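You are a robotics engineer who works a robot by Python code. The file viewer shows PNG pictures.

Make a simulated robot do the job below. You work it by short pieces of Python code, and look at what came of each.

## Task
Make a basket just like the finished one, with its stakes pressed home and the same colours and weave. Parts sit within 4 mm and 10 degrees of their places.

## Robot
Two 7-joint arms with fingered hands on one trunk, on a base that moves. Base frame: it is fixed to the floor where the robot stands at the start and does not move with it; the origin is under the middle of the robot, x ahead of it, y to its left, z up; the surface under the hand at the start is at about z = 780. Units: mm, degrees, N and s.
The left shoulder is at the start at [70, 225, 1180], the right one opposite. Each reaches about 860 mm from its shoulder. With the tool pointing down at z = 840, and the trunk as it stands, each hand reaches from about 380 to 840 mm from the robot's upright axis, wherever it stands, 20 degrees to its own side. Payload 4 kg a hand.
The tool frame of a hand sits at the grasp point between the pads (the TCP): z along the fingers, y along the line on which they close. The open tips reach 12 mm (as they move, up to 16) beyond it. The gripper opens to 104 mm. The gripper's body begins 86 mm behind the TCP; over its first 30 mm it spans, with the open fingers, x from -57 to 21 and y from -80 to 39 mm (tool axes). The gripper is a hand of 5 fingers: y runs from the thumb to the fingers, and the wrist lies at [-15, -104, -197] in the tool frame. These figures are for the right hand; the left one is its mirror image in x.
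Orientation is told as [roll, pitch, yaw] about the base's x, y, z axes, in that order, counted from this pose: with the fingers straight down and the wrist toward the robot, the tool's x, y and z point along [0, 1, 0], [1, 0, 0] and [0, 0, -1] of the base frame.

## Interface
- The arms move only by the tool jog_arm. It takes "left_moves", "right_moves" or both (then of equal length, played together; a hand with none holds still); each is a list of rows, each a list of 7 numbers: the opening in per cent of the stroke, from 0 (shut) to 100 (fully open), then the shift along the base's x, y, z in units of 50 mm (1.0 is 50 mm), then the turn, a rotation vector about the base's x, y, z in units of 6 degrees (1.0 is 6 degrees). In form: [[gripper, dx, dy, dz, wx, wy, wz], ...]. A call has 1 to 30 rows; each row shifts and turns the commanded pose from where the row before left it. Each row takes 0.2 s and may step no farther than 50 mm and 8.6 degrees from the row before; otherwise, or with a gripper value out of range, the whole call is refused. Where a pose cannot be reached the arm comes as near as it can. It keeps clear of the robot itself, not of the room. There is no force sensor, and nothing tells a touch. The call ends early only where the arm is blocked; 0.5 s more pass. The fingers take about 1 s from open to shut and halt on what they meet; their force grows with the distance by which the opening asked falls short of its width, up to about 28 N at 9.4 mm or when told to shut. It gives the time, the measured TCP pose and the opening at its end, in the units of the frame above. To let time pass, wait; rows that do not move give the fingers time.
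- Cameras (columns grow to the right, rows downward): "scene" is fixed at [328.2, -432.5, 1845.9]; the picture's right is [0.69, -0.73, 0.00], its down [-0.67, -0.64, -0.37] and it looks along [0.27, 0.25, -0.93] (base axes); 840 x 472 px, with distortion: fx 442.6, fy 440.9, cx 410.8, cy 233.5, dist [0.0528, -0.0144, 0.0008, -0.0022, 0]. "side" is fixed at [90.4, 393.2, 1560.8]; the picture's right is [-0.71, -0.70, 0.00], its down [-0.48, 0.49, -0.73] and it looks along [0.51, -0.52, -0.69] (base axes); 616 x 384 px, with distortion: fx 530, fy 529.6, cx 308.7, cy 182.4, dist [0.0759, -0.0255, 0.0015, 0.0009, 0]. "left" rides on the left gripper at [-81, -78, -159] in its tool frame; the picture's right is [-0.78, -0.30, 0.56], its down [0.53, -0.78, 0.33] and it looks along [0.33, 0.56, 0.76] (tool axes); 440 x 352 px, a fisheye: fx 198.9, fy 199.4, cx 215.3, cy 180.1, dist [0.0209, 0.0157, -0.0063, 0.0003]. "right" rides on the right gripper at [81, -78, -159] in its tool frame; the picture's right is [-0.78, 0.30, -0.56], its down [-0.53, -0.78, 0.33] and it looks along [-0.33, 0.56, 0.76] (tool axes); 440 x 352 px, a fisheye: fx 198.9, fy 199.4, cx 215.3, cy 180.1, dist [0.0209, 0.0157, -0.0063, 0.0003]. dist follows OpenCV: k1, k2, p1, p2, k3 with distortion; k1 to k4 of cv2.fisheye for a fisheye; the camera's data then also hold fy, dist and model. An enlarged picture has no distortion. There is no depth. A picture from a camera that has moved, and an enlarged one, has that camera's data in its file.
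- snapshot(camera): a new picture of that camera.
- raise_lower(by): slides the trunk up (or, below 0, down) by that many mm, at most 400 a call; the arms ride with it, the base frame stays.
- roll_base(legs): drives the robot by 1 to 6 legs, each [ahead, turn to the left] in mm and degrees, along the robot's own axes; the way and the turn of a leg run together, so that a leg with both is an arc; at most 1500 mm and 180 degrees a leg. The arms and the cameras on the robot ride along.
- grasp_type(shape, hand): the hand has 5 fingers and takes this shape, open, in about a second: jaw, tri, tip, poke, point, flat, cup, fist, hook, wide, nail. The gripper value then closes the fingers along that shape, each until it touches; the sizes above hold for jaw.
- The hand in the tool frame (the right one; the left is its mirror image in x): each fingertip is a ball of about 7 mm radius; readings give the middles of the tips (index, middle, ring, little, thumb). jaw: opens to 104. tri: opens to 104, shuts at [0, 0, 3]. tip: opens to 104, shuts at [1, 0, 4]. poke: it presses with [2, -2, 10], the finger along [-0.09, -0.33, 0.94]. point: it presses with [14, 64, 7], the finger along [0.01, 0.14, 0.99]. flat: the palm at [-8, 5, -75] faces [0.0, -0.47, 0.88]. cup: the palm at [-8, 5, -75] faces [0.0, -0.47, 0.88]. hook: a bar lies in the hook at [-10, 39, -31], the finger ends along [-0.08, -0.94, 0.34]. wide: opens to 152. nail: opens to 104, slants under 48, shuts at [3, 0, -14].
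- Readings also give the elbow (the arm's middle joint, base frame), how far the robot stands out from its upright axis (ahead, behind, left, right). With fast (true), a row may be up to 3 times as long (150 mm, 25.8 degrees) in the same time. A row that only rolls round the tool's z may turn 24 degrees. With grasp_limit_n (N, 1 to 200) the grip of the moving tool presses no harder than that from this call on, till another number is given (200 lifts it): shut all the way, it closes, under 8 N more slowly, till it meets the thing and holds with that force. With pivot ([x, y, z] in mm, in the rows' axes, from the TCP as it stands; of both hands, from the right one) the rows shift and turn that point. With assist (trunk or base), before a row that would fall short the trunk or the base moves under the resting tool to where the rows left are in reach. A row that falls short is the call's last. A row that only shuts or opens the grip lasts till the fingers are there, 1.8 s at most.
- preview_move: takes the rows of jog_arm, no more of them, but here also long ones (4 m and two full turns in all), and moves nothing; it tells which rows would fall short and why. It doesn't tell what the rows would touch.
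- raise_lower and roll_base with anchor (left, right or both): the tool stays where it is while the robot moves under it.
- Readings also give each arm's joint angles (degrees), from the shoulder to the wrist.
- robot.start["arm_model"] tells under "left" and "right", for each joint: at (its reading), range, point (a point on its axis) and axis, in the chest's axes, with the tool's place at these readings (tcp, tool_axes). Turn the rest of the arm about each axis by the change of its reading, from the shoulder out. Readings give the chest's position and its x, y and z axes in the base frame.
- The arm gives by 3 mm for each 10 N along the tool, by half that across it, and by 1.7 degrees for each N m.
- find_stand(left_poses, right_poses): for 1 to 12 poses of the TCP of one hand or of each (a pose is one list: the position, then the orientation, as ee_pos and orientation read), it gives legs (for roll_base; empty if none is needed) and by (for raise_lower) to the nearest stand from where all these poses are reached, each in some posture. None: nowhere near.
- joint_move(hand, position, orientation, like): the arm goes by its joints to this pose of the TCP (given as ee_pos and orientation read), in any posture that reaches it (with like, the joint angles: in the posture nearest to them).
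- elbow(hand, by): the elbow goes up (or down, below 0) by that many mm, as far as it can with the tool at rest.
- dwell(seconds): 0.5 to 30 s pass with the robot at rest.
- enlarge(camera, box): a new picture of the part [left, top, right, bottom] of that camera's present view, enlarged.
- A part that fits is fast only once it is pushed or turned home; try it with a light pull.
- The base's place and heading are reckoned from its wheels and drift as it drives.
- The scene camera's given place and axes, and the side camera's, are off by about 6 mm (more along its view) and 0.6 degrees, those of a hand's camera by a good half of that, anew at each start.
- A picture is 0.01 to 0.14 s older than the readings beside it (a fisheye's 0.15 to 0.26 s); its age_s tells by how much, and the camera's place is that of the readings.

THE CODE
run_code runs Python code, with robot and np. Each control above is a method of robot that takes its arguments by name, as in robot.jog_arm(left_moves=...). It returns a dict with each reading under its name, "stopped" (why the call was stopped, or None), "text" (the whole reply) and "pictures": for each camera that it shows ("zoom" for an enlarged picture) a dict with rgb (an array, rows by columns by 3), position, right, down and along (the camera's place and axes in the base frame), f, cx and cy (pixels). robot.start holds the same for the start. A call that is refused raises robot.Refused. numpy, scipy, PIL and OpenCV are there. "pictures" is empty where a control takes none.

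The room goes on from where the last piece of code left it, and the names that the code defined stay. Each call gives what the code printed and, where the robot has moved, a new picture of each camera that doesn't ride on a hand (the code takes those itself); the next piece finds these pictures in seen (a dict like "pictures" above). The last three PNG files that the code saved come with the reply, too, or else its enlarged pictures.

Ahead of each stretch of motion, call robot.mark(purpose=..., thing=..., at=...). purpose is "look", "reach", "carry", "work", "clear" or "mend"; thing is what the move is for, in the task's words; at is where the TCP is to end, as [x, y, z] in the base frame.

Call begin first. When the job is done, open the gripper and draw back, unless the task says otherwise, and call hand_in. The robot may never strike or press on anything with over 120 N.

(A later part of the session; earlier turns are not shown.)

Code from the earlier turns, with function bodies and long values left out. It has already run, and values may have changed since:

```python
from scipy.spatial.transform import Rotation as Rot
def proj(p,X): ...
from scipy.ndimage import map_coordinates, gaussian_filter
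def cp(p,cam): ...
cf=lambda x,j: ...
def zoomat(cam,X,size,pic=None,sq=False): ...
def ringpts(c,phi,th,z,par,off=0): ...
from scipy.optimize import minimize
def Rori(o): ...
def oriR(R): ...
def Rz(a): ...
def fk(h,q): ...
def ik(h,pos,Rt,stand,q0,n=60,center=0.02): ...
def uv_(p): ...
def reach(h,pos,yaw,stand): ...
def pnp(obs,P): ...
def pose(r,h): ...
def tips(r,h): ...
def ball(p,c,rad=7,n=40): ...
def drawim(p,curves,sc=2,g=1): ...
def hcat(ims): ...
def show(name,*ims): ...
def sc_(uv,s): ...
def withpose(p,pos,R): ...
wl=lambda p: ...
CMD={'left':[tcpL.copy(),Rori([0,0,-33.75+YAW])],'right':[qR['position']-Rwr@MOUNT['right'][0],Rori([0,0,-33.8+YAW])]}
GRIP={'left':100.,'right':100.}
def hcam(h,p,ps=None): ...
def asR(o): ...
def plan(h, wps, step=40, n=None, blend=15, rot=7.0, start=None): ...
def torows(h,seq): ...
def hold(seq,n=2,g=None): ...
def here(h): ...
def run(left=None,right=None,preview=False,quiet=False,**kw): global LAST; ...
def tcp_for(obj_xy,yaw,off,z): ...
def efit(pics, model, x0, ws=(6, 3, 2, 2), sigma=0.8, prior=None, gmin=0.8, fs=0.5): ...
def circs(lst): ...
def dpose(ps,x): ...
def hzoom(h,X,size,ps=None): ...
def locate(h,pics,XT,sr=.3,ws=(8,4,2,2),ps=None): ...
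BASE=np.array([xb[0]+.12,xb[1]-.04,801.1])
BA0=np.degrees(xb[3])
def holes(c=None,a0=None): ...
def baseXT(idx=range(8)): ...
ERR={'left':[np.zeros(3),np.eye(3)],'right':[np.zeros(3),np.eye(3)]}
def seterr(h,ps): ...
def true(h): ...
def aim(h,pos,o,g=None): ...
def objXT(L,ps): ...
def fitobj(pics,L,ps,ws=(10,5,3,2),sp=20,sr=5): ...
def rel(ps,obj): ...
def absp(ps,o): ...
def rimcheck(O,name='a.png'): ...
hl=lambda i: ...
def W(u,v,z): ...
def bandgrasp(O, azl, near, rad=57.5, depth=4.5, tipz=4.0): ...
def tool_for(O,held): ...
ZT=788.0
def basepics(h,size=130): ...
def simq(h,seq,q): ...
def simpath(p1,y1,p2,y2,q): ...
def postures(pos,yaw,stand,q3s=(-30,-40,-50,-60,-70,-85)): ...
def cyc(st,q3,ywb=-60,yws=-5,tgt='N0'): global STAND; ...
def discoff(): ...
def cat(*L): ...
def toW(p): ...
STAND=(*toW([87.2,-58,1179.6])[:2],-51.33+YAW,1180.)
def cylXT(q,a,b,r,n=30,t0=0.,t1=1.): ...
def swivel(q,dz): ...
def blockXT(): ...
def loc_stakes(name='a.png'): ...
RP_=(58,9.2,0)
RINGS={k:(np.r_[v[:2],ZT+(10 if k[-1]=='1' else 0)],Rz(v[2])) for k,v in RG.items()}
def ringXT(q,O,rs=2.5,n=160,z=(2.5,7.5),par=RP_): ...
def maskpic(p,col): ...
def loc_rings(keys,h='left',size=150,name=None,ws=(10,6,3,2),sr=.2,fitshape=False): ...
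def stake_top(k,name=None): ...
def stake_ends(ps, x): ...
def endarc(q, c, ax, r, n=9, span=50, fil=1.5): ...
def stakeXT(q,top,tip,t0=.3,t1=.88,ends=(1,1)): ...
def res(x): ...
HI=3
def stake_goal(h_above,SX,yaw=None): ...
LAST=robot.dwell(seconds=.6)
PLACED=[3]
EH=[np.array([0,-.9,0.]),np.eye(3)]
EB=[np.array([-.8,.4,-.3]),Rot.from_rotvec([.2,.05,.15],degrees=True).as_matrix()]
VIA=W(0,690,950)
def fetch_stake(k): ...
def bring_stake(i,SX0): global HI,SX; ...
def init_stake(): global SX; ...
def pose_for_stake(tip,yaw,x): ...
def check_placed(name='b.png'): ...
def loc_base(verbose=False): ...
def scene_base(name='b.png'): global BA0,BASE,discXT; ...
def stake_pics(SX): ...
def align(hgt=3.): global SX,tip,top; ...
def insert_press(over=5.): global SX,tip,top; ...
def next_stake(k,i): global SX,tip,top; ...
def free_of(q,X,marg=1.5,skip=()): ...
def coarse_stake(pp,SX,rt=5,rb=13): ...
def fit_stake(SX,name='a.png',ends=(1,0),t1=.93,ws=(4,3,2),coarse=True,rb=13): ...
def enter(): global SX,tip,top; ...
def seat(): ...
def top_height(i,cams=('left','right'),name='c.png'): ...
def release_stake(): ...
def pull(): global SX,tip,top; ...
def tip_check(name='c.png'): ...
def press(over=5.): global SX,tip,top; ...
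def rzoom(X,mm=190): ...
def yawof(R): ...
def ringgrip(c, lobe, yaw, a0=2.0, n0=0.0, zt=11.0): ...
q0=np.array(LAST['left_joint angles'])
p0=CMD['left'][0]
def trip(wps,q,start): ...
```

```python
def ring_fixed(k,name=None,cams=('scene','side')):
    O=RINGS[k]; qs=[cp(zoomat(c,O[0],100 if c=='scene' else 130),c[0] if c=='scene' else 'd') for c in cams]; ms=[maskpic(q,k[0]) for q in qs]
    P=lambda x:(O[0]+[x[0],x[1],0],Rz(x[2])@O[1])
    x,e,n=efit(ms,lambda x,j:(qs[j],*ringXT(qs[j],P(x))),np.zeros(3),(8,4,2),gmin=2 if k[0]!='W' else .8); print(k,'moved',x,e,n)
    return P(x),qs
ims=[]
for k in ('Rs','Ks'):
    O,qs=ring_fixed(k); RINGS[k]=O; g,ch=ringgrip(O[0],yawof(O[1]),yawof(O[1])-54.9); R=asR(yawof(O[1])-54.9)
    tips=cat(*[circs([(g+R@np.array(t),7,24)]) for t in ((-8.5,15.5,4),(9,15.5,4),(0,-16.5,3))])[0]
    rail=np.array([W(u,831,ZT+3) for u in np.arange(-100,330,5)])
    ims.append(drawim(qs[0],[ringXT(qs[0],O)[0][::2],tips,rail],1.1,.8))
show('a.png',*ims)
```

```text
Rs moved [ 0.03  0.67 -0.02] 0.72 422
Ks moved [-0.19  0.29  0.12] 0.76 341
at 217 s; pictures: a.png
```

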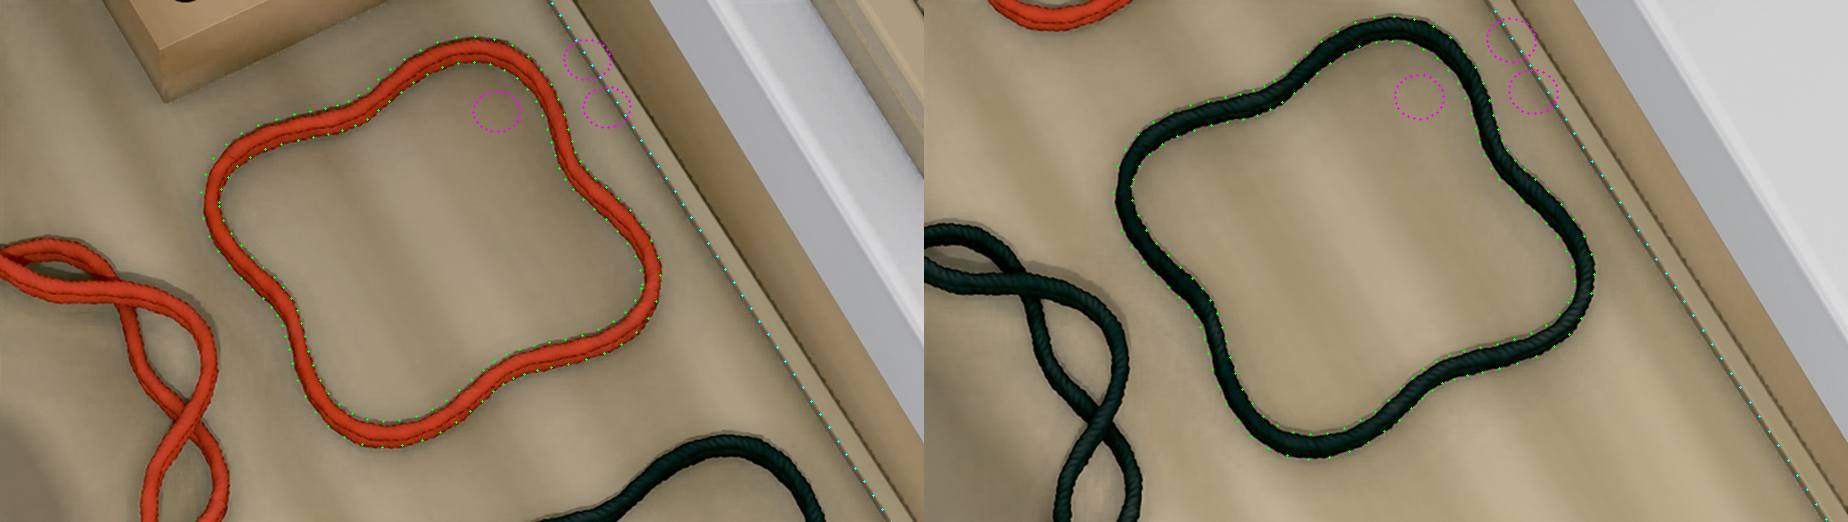

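```python
PLACED.append(HI); release_stake(); print('tips at',GRIP['left'],LAST['left_width'],LAST['left_fingertips'])
def ring_approach(k,yaw,g=13.,hov=26.,zt=11.3,via=None,n0=0.):
    global RK,RYAW
    RK=k; RYAW=yaw; ERR['left']=[EH[0].copy(),EH[1].copy()]
    gp,ch=ringgrip(RINGS[k][0],yawof(RINGS[k][1]),yaw,n0=n0,zt=zt); assert ch==1
    p0,R0_=CMD['left']; robot.mark(purpose='reach',thing={'R':'red','K':'black','W':'white'}[k[0]]+' weaver ring',at=list(gp))
    d=gp[:2]-BASE[:2]; out=np.r_[BASE[:2]+d/np.linalg.norm(d)*170,max(p0[2],936)]; y0=oriR(R0_)[2]
    wps=[(out,y0+(yaw-y0)*.3,g)]+([via] if via else [])+[aim('left',gp+[0,0,hov+30],yaw,g),aim('left',gp+[0,0,hov],yaw,g)]
    s=plan('left',wps,step=44,blend=18)
    o=simq('left',s,LAST['left_joint angles']); Q=np.array([x[0] for x in o]); um=max(uv_(x[1])[0] for x in o); print('rows',len(s),'elbow u max',um,'z min',min(x[1][2] for x in o),'q4 max',Q[:,3].max(),'q6 min',Q[:,5].min())
    assert um<440 and Q[:,3].max()<143 and Q[:,5].min()>-114
    r=run(hold(s,3)); assert not r['stopped']; print([r['left_fingertips'][i] for i in (0,1,4)])
ring_approach('Rs',yawof(RINGS['Rs'][1])-54.9,n0=-1.)
scene_base()
TL=loc_rings(['Rs'],name='a.png',size=190)
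```

```text
tips at 20.0 20.9 [[-9.2, 17.6, 4.7], [8.8, 18.1, 3.8], [24.7, -6.7, -57.8], [36.0, -7.6, -61.4], [0.0, -18.9, 3.7]]
rows 17 elbow u max 405.48258230738884 z min 970.1037643575912 q4 max 120.38089958600902 q6 min -92.93561918873755
left rows 20 t 222.5 cmd [848.54 -15.4  825.3 ] read-cmd [2.64 2.29 2.48] ori [0.3, 0.3, -29.3] w 13.2 elbow [537.7, 242.5, 1086.6] q [-24.2, 72.6, 14.9, 88.5, 60.3, -44.9, 22.7]
[[-8.8, 13.8, 4.2], [9.5, 14.3, 3.6], [0.5, -14.9, 2.3]]
base moved [ 0.65  0.01 -0.5 ] 0.26 154
disc off [-1.66  1.14] 0.37 97
tops off [[0.0, 0.2], [-0.1, -0.0], [0.0, -0.0], [-0.8, 0.1], [0.0, -0.1], [-0.0, 0.0], [-0.0, -0.0], [-0.0, -0.0]]
left true-cmd [1.22 2.15 2.89] [-0.01 -0.38 -0.22] 0.45 298
at 223 s; pictures: scene, side, b.png, a.png
```

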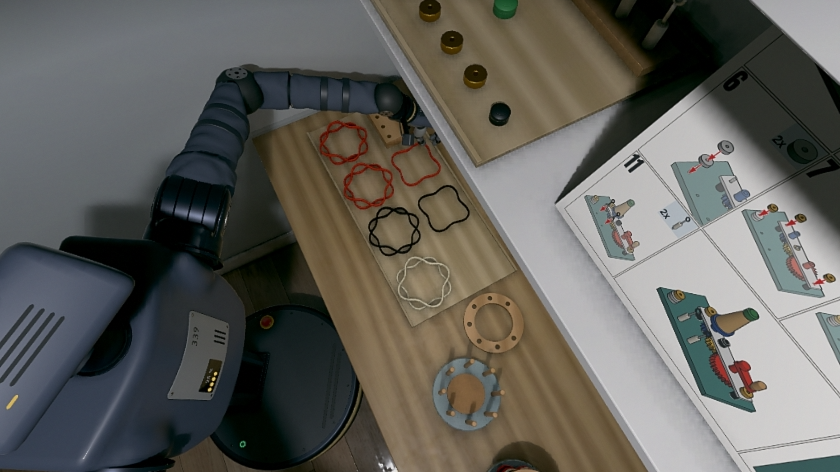

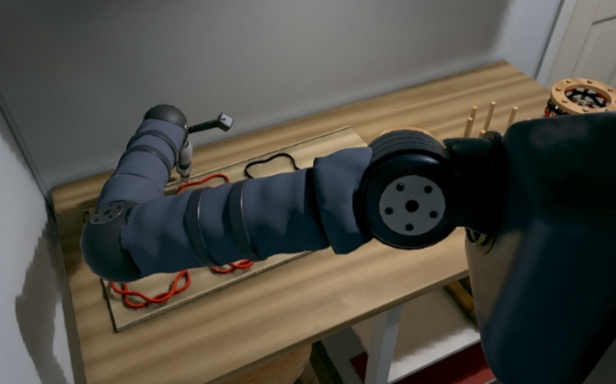

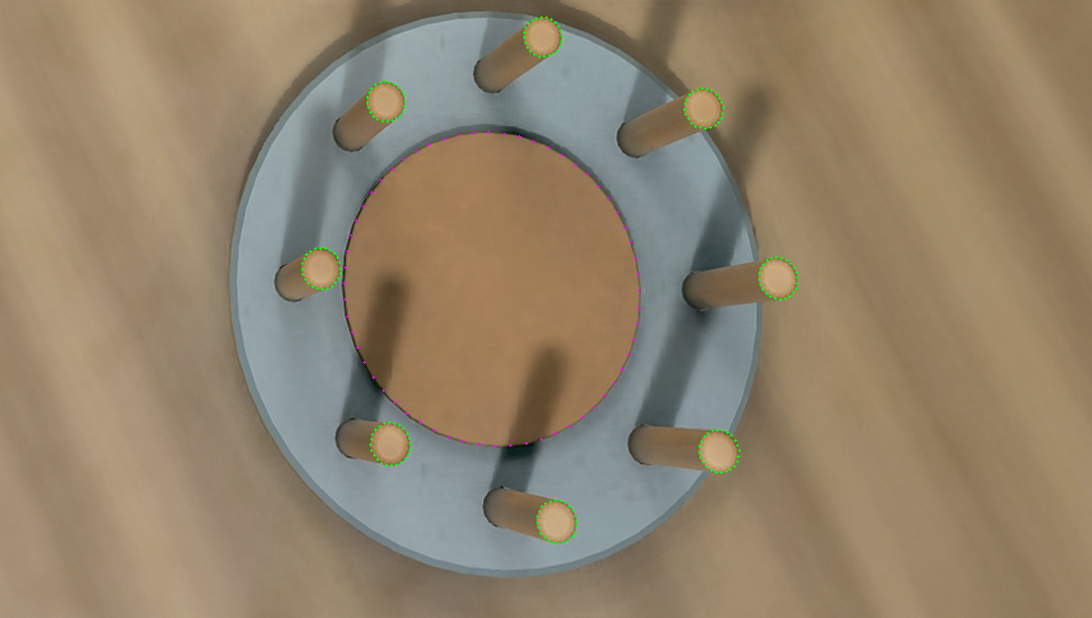

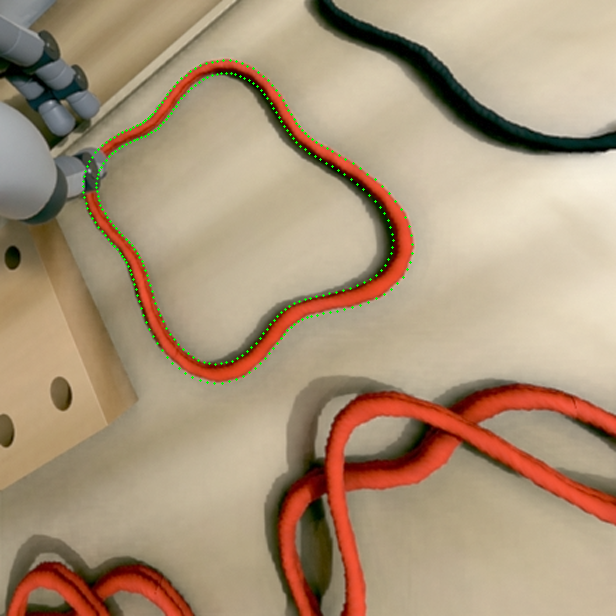

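```python
seterr('left',TL); print('true-read',TL[0]-toW(LAST['left_ee_pos']))
O=RINGS['Rs']; z=hzoom('left',O[0],130,TL); m=maskpic(z,'R')
def model(x,j):
    q=hcam('left',m,dpose(TL,x)); return (q,*ringXT(q,O,x[6],240,z=(x[6],10-x[6]) if 0 else (5-x[9],5+x[9]),par=(58,x[7],x[8])))
x,e,n=efit([m],model,[0,0,0,0,0,0,2.3,9.2,0,2.5],(4,3,2),prior=lambda x:np.r_[x[:3]/10,x[3:6]/.5]*.5,gmin=2); print(x,e,n)
g,ch=ringgrip(O[0],yawof(O[1]),RYAW)
z2=hzoom('left',g-[0,0,6],50,TL); q2=hcam('left',z2,dpose(TL,x))
show('a.png',drawim(hcam('left',z,dpose(TL,x)),[model(x,0)[1]],2,.9),drawim(q2,[ringXT(q2,O,x[6],400,z=(5-x[9],5+x[9]),par=(58,x[7],x[8]))[0]],2,.9))
```

```text
true-read [-1.42 -0.14  0.41]
[ 0.23 -0.   -0.45  0.27  0.4  -0.07  2.31  9.24  0.02  2.02] 0.43 435
at 223 s; pictures: a.png
```

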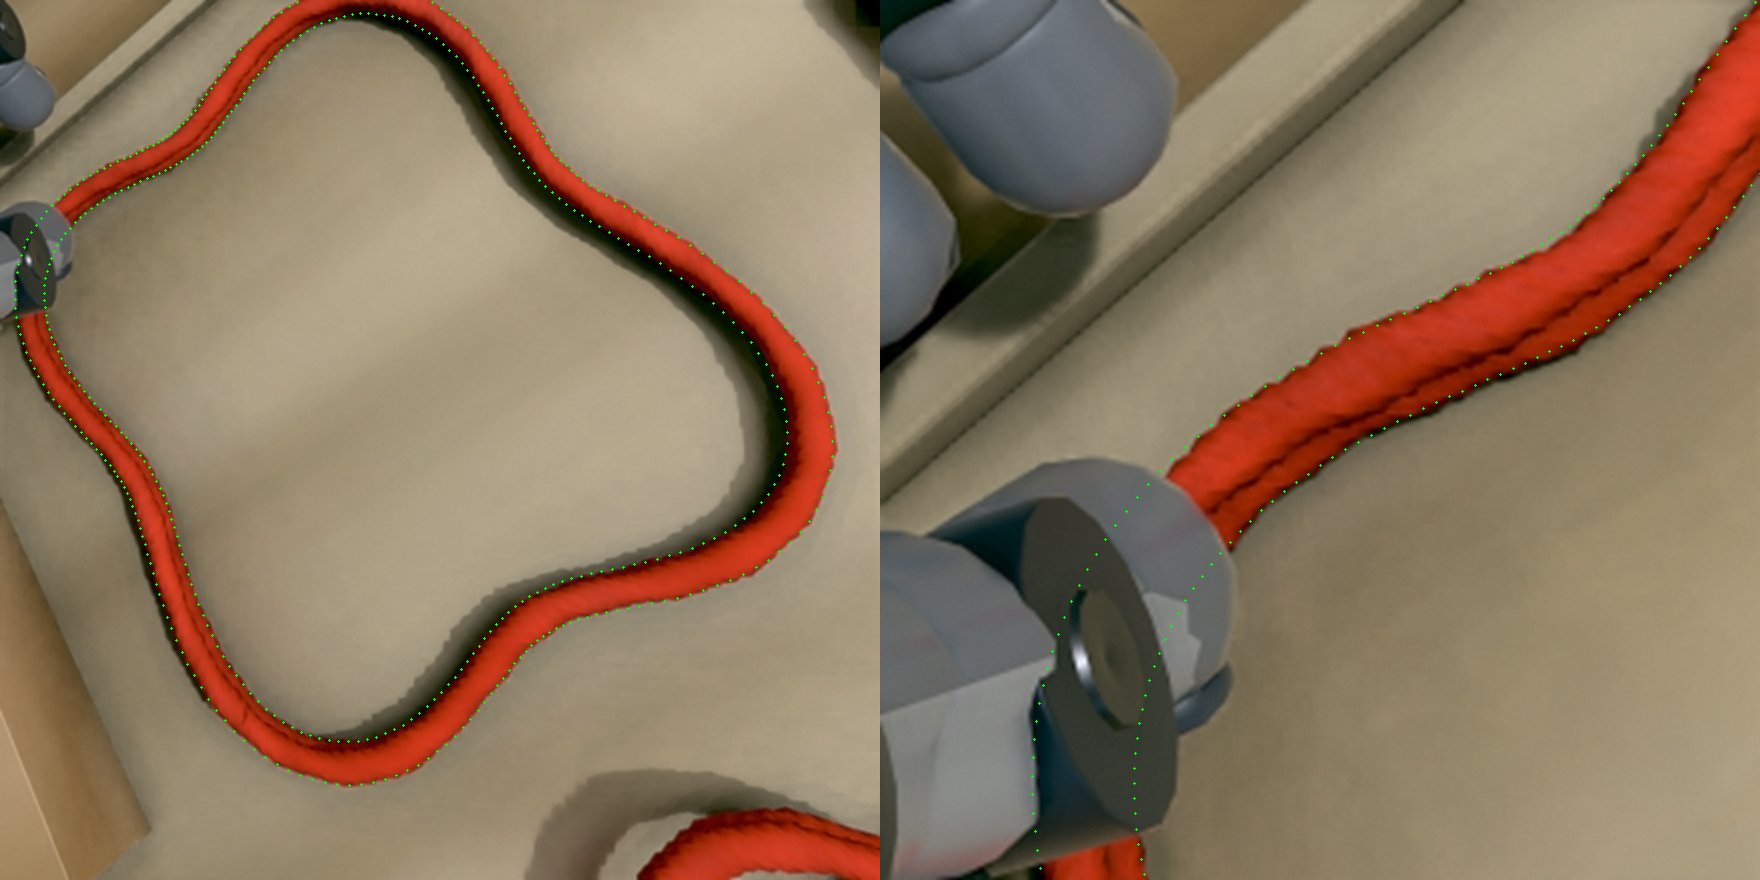

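```python
def rXT(q,O,n=200): return ringXT(q,O,2.3,n,z=(2.8,7.2))
def hand_free(q,X,TL,marg=2.):
    # False where the left hand's fingers or thumb hide the point X
    ft=np.array(LAST['left_fingertips']); caps=[(ft[4],ft[4]+[2,-14,-22],10.),(ft[4]+[2,-14,-22],np.array([0,-45,-60.]),14.),(np.array([0,-45,-60.]),np.array([5,-60,-105.]),27.)]
    for i in (0,1): caps+=[(ft[i],ft[i]+[0,13,-22],9.),(ft[i]+[0,13,-22],np.array([ft[i][0],32,-60.]),10.)]
    c=TL[1].T@(q['position']-TL[0]); P=(X-TL[0])@TL[1]; ok=np.ones(len(X),bool); d=P-c; L=np.linalg.norm(d,axis=1); d/=L[:,None]
    for a,b,r in caps:
        for t in np.linspace(0,1,8):
            s=a+(b-a)*t-c; al=d@s; ok&=~((np.sqrt(np.maximum(s@s-al**2,0))<r+marg)&(al<L+r))
    return ok
def ring_pic(O,TL,size=150):
    return hzoom('left',O[0]+O[1]@[0,0,5],size,TL)
def loc_ring(k,name='a.png',ws=(8,4,2)):
    t=true('left'); O=RINGS[k]; z=ring_pic(O,t); m=maskpic(z,k[0]); q=hcam('left',m,t); ok=hand_free(q,rXT(q,O)[0],t)
    def model(x,j):
        q=hcam('left',m,dpose(t,x)); X,T=rXT(q,O); return q,X[ok],T[ok]
    x,e,n=efit([m],model,np.zeros(6),ws,prior=lambda x:np.r_[x[:3]/10,x[3:5]/.15,x[5]/.5]*.5,gmin=2 if k[0]!='W' else .8); TL=dpose(t,x); seterr('left',TL)
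    print('true-cmd',ERR['left'][0],Rot.from_matrix(ERR['left'][1]).as_rotvec(degrees=True),'true-read',TL[0]-toW(LAST['left_ee_pos']),e,n)
    if name: show(name,drawim(hcam('left',z,TL),[model(x,0)[1]],1.6,.9))
    return TL
def ring_down(zt=11.3,n0=0.,above=2.,g=None):
    gp,ch=ringgrip(RINGS[RK][0],yawof(RINGS[RK][1]),RYAW,n0=n0,zt=zt)
    ERR['left'][0]=ERR['left'][0]-.6*(toW(LAST['left_ee_pos'])-CMD['left'][0])
    r=run(hold(plan('left',[aim('left',gp+[0,0,above],RYAW,g)],n=3),3),quiet=True); assert not r['stopped']
    TL=loc_ring(RK); print('off from the grip place (tool axes)',asR(RYAW).T@(TL[0]-gp)); return gp
gp=ring_down(n0=-1.)
```

```text
true-cmd [ 0.63 -0.31  4.07] [ 0.17 -0.37 -0.04] true-read [-1.81  0.32 -0.92] 0.43 312
off from the grip place (tool axes) [-0.49  1.39 -4.67]
at 224 s; pictures: scene, side, a.png
```

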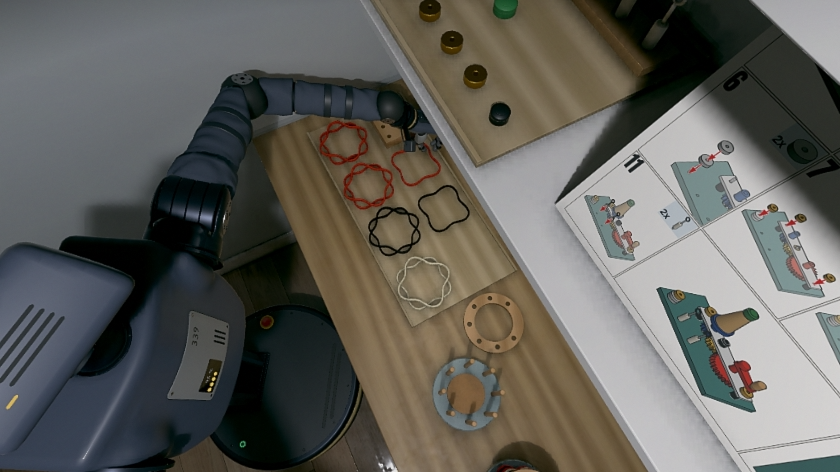

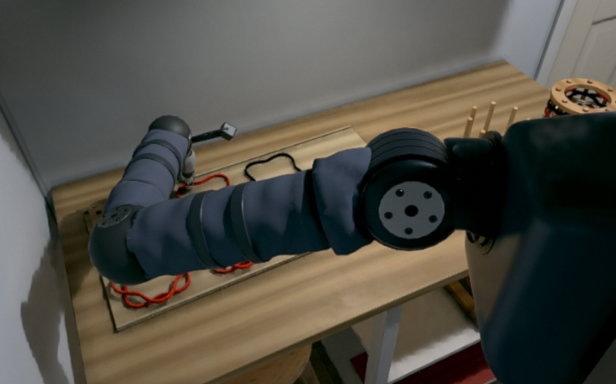

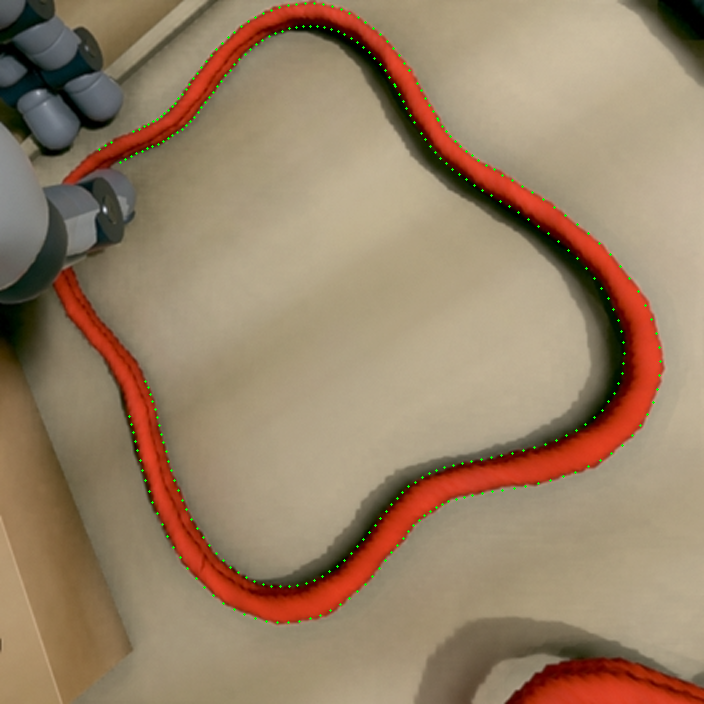

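```python
TL=true('left'); ft=np.array(LAST['left_fingertips']); print(ft, LAST['left_orientation'], toW(LAST['left_ee_pos'])-CMD['left'][0]); Wt=TL[0]+ft@TL[1].T; print([np.r_[uv_(p),p[2]].round(1) for p in Wt])
print(LAST['text'])
z2=hzoom('left',TL[0]+TL[1]@[0,10,5],40,TL); q2=hcam('left',z2,TL)
rail=[np.array([W(u,v,z_) for u in np.arange(200,300,1.5)]) for v,z_ in ((831,ZT),(831,ZT+3))]
z3=cp(zoomat('scene',TL[0],60),'s')
show('a.png',drawim(q2,rail,1.8,.9),drawim(z3,rail,1.2,.8))
```

```text
[[ -8.8  13.8   4.2]
 [  8.5  12.9   4.3]
 [ 25.6  -7.3 -54. ]
 [ 36.7  -8.5 -61.1]
 [  0.5 -14.9   2.3]] [-0.2, 0.4, -28.8] [ 2.45 -0.63  4.99]
[array([237.4, 824.7, 799.7]), array([254.6, 826.7, 799.7]), array([274.7, 809.8, 858. ]), array([285.8, 810.5, 865.2]), array([251.4, 798. , 801.7])]
time: 223.8
left_ee_pos: [851.4, -27.7, 804.9]
left_orientation: [-0.2, 0.4, -28.8]
left_width: 13.6
left_shape: tri
left_fingertips: [[-8.8, 13.8, 4.2], [8.5, 12.9, 4.3], [25.6, -7.3, -54.0], [36.7, -8.5, -61.1], [0.5, -14.9, 2.3]]
left_joint angles: [-18.8, 71.0, 7.9, 86.2, 58.5, -42.8, 23.5]
left_elbow: [541.8, 235.9, 1076.3]
right_ee_pos: [176.0, -819.6, 1000.0]
right_orientation: [0.2, -0.2, -10.0]
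right_width: 103.7
right_shape: jaw
right_fingertips: [[6.6, 58.1, 2.1], [-11.3, 59.5, 4.0], [-28.2, 58.7, 0.1], [-42.8, 56.7, -19.2], [0.2, -59.4, 1.2]]
right_joint angles: [-67.1, 128.6, 48.9, 59.8, 144.0, -52.4, -53.5]
right_elbow: [-108.9, -569.4, 1253.6]
left joints allow a turn about the tool's z of: [90.0, -150.0]
trunk travel left (down, up): [-674.0, 266.0]
robot x, y, heading: [83.3, -58.3, -51.3]
stands out: [732.0, 270.0, 682.0, 549.0]
chest position: [87.2, -58.0, 1179.8]
chest axes: [[0.6248, -0.7808, -0.0001], [0.7808, 0.6248, 0.0], [0.0001, 0.0, 1.0]]
at 224 s; pictures: a.png
```

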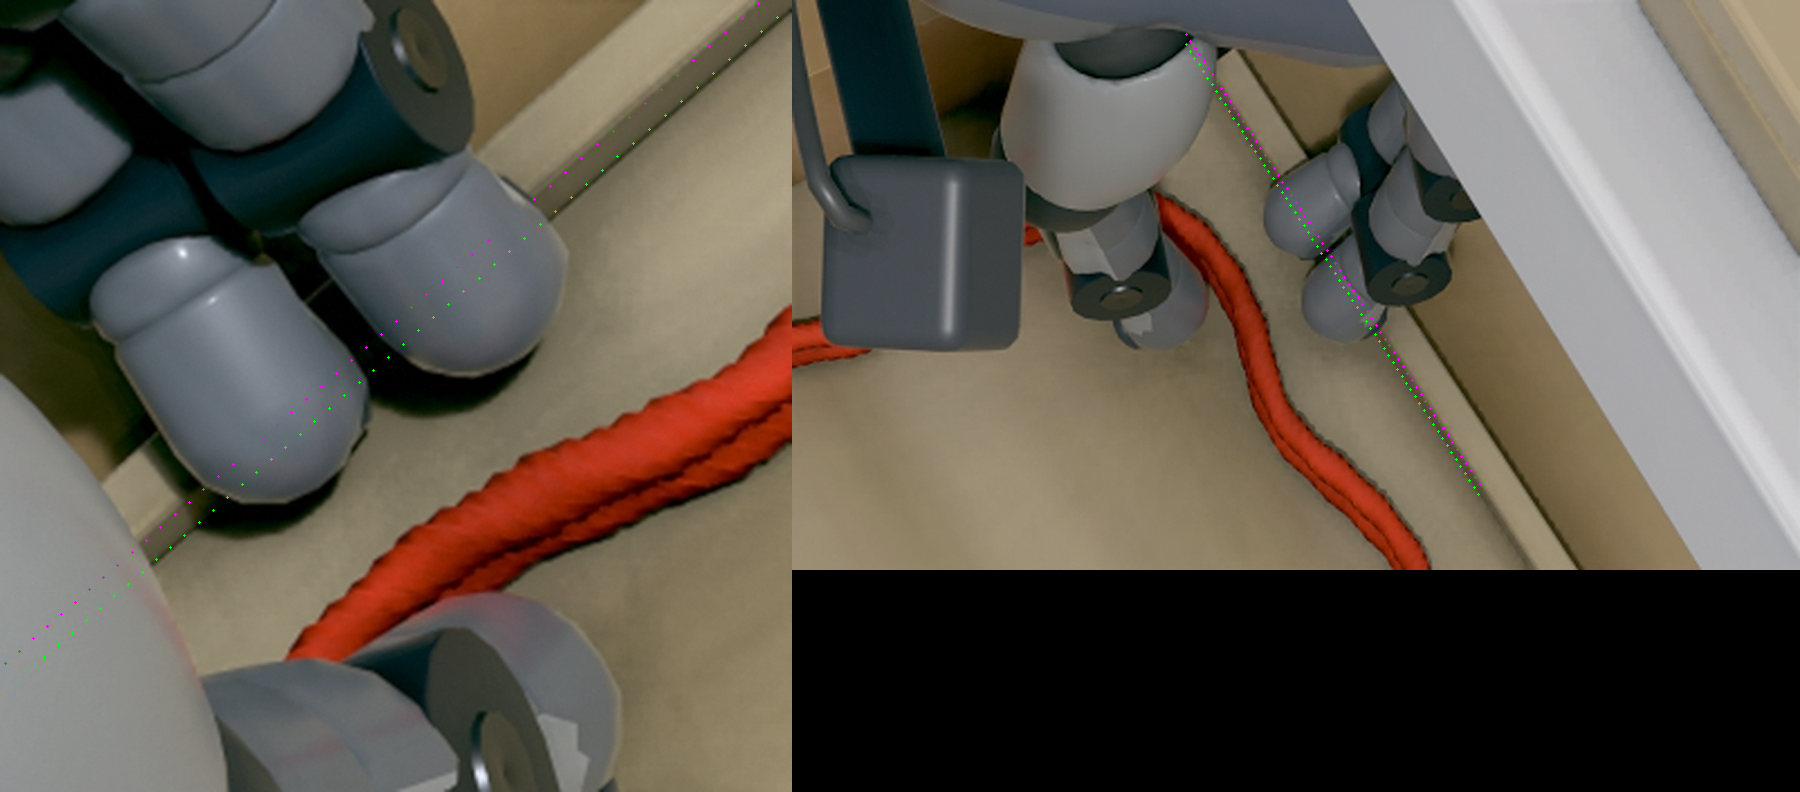

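```python
p0,R0_=CMD['left']; p1=p0+asR(RYAW)@[.5,-2.2,0]+[0,0,-.3]
r=run([(p1+[0,0,1.],R0_,7.),(p1,R0_,7.),(p1,R0_,7.),(p1,R0_,7.),(p1,R0_,7.)],quiet=True); print([r['left_fingertips'][i] for i in (0,1,4)],r['left_width'])
ERR['left'][0][2]=1.
TL=loc_ring(RK); print('off from the grip place (tool axes)',asR(RYAW).T@(TL[0]-gp))
z2=hzoom('left',TL[0]+TL[1]@[0,5,5],40,TL); q2=hcam('left',z2,TL); z3=cp(zoomat('scene',TL[0],60),'s')
show('b.png',drawim(q2,[rXT(q2,RINGS[RK],400)[0]],1.6,.9),drawim(z3,[],1.2,.8))
```

```text
[[-8.2, 8.0, 2.6], [8.9, 9.0, 1.9], [0.5, -7.2, 0.3]] 8.9
true-cmd [-0.25 -2.31  7.36] [ 0.75 -0.36  0.51] true-read [-2.3  -0.47  6.67] 0.55 108
off from the grip place (tool axes) [-2.17 -0.65 -7.65]
at 225 s; pictures: scene, side, a.png, b.png
```

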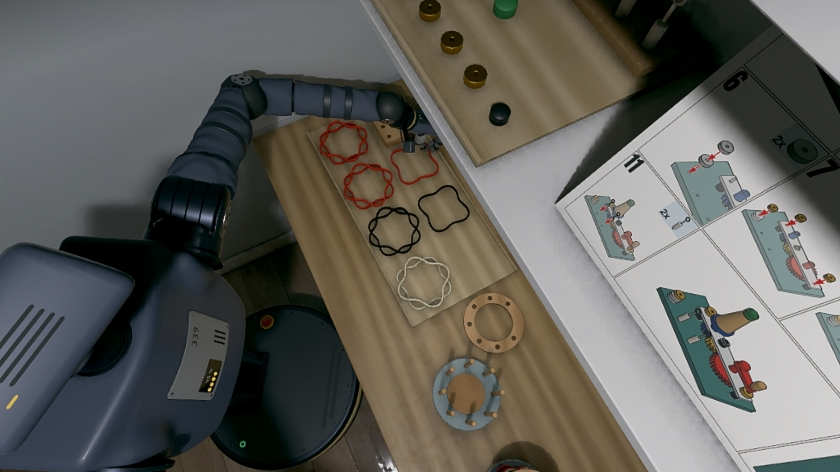

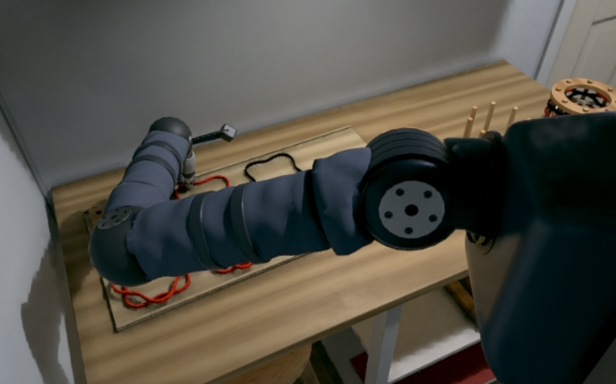

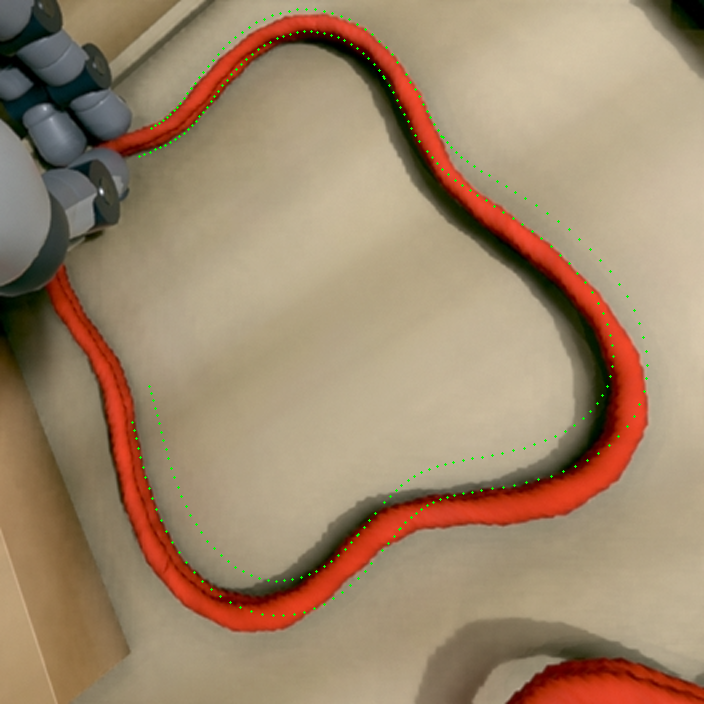

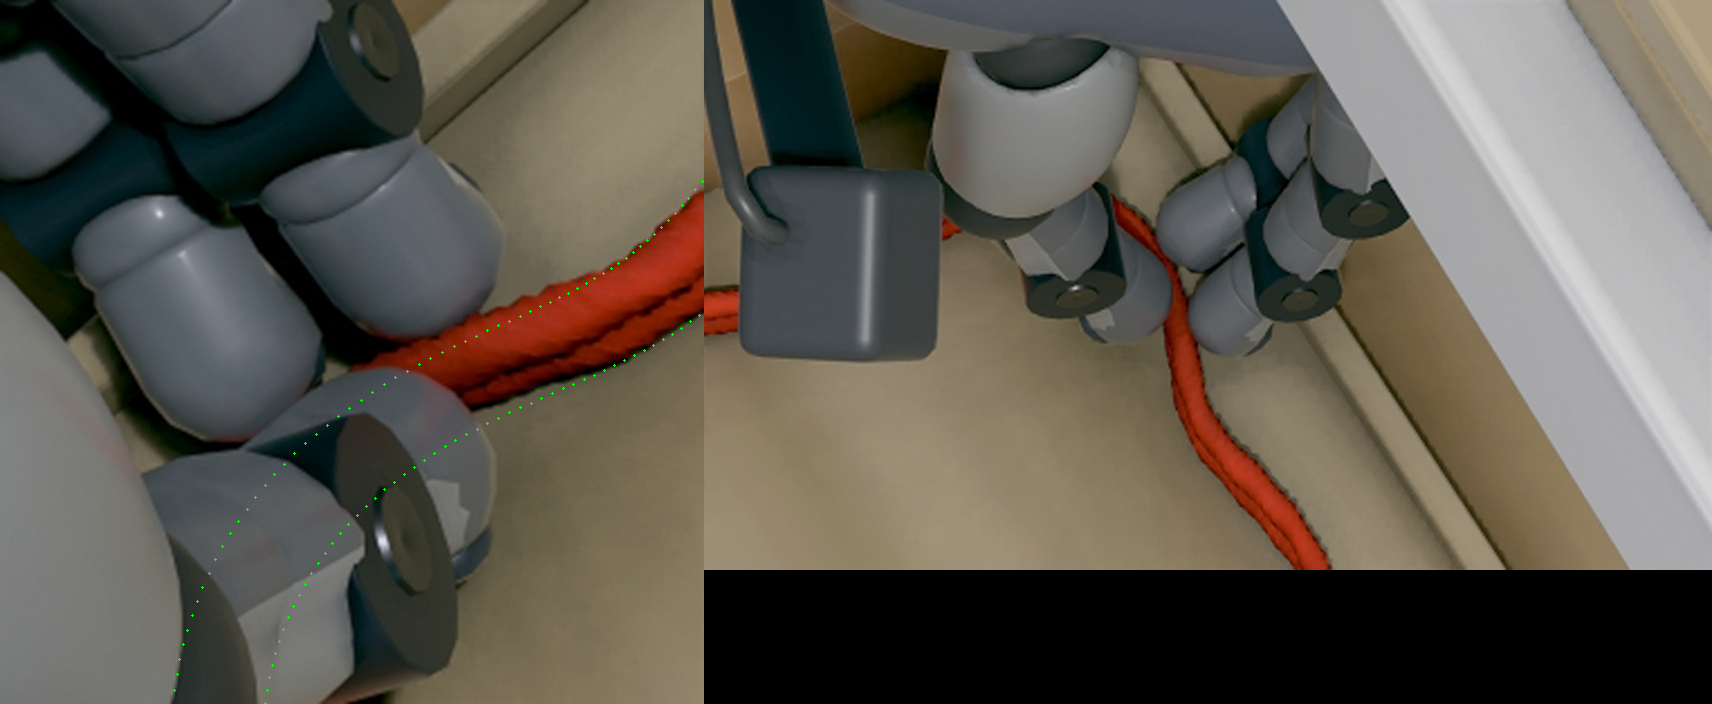

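```python
print('read-cmd',toW(LAST['left_ee_pos'])-CMD['left'][0],LAST['left_orientation'])
CAL=np.array([-1.6,.1,-.3])
def from_read(cal=None): ERR['left']=[toW(LAST['left_ee_pos'])+(CAL if cal is None else cal)-CMD['left'][0],np.eye(3)]
def colm(rgb,col):
    f=np.asarray(rgb,float); r,g,b=f[...,0],f[...,1],f[...,2]
    if col=='R': return np.clip(((r-g)/(r+g+10)-.2)/.35,0,1)
    if col=='K': return np.clip((70-r)/50,0,1)
    return np.clip((np.minimum(g,b*1.15)/(r+1)-.86)/.08,0,1)*np.clip((g-90)/50,0,1)
THS=np.linspace(0,2*np.pi,160,endpoint=False)
def ring_coarse(q,O,col,TL,piv,sr=(4,4,10),sp=3.):
    m=colm(q['rgb'],col); L=ringpts((0,0),0,THS,6,(58,9.2,0)); ok=hand_free(q,L@O[1].T+O[0],TL,4.); L=L[ok]
    def pose(x): R=Rot.from_rotvec(np.radians(x[3:])).as_matrix(); return piv+x[:3]+R@(O[0]-piv),R@O[1]
    best=None
    for sg,starts in ((7,[np.r_[0,0,0,0,0,a] for a in (-8,0,8)]),(2.5,None)):
        ms=gaussian_filter(m,sg)
        def cost(x):
            P=pose(x); u=proj(q,L@P[1].T+P[0]); return -map_coordinates(ms,[u[:,1],u[:,0]],order=1).mean()+.004*((x[:3]/sp)@(x[:3]/sp)+(x[3:]/sr)@(x[3:]/sr))
        rs=[minimize(cost,x0,method='Nelder-Mead',options=dict(initial_simplex=np.vstack([x0,x0+np.eye(6)*2.]),xatol=.03,fatol=1e-5,maxiter=1500)) for x0 in (starts or [best])]
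        best=min(rs,key=lambda r:r.fun).x
    return pose(best)
def held_ring(O,col,name='a.png',coarse=True,extra=(),ws=(4,3,2)):
    TL=true('left'); z=ring_pic(O,TL,170); q=hcam('left',z,TL)
    if coarse: O=ring_coarse(q,O,col,TL,TL[0]+TL[1]@[0,0,4])
    qs=[q]+list(extra); ms=[maskpic(p,col) for p in qs]; oks=[hand_free(p,rXT(p,O)[0],TL) for p in qs]
    def model(x,j): X,T=rXT(qs[j],dpose(O,x)); return qs[j],X[oks[j]],T[oks[j]]
    x,e,n=efit(ms,model,np.zeros(6),ws,prior=lambda x:np.r_[x[:3]/10,x[3:]/10]*.5,gmin=2 if col!='W' else .8); O=dpose(O,x)
    H=rel(TL,O); print('ring in tool',H[0],'euler',Rot.from_matrix(np.diag([1,-1,-1])@H[1]).as_euler('xyz',degrees=True),'| world',O[0],Rot.from_matrix(O[1]).as_euler('xyz',degrees=True),e,n)
    if name: show(name,*[drawim(p,[model(x,j)[1]],1.6 if p['rgb'].shape[1]<500 else 1.1,.9) for j,p in enumerate(qs)])
    return O,H
from_read(); TL=true('left'); print('TCP',TL[0])
RO,RH=held_ring(RINGS['Rs'],'R',extra=[cp(zoomat('scene',RINGS['Rs'][0],100),'s')])
```

```text
read-cmd [ 2.05 -1.84  0.69] [-0.2, 0.4, -28.8]
TCP [847.64 -17.34 799.98]
ring in tool [-28.11 -49.72  13.03] euler [ -0.52   0.7  -40.11] | world [790.46 -18.96 787.33] [-0.38  1.05 22.04] 0.55 553
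at 225 s; pictures: a.png
```

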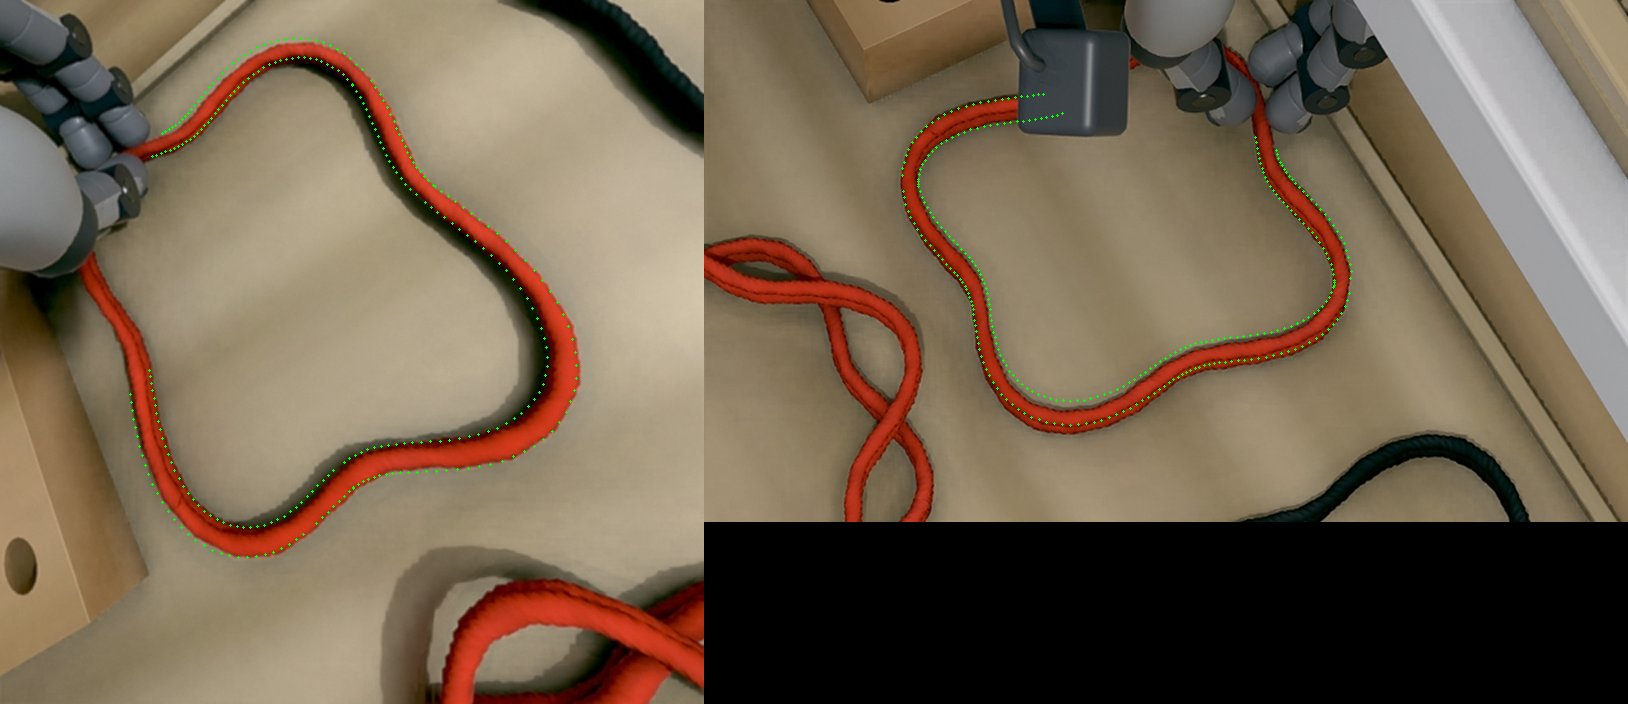

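```python
RO,RH=held_ring(RO,'R',coarse=False,ws=(6,4,2))
RINGS['Rs']=(np.r_[RO[0][:2],788],Rz(yawof(RO[1]))); O,qs=ring_fixed('Rs',cams=('scene',)); print(O[0],yawof(O[1]))
TT=tool_for(O,RH); print('tool from the ring',TT[0],oriR(TT[1]),'reading',toW(LAST['left_ee_pos']))
print(LAST['left_fingertips'])
```

```text
ring in tool [-28.13 -49.87  13.94] euler [ -0.08   0.44 -40.15] | world [790.32 -18.91 786.42] [ 0.07  0.79 22.  ] 0.42 300
Rs moved [ 0.09  0.1  -0.  ] 0.87 228
[790.4  -18.81 788.  ] 21.995320613725987
tool from the ring [847.54 -17.3  802.33] [  0.39  -0.22 -27.86] reading [849.24 -17.44 800.28]
[[-8.2, 8.0, 2.6], [8.9, 9.0, 1.9], [25.1, -6.9, -62.6], [36.5, -7.0, -66.8], [0.5, -7.2, 0.3]]
at 225 s; pictures: a.png
```

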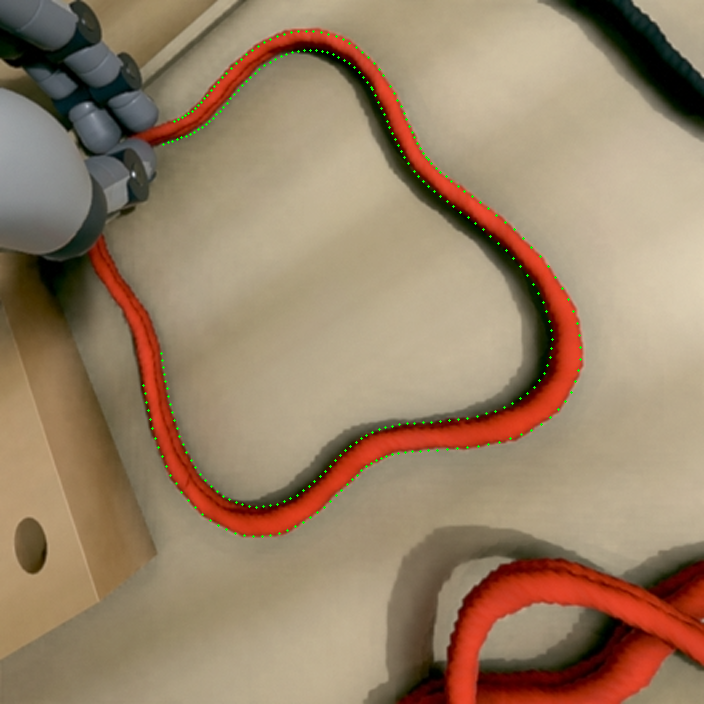

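```python
TL=true('left'); X=TL[0]+[0,0,-5]
z1=zoomat('side',X,50); z2=rzoom(X,90); z3=zoomat('scene',X,40); z4=hzoom('left',TL[0]+TL[1]@[0,0,7],30,TL)
show('a.png',drawim(z1,[],1.5,.8),drawim(z2,[],2,.8)); show('b.png',drawim(z3,[],1.2,.7),drawim(z4,[],2,.7))
```

```text
at 225 s; pictures: a.png, b.png
```

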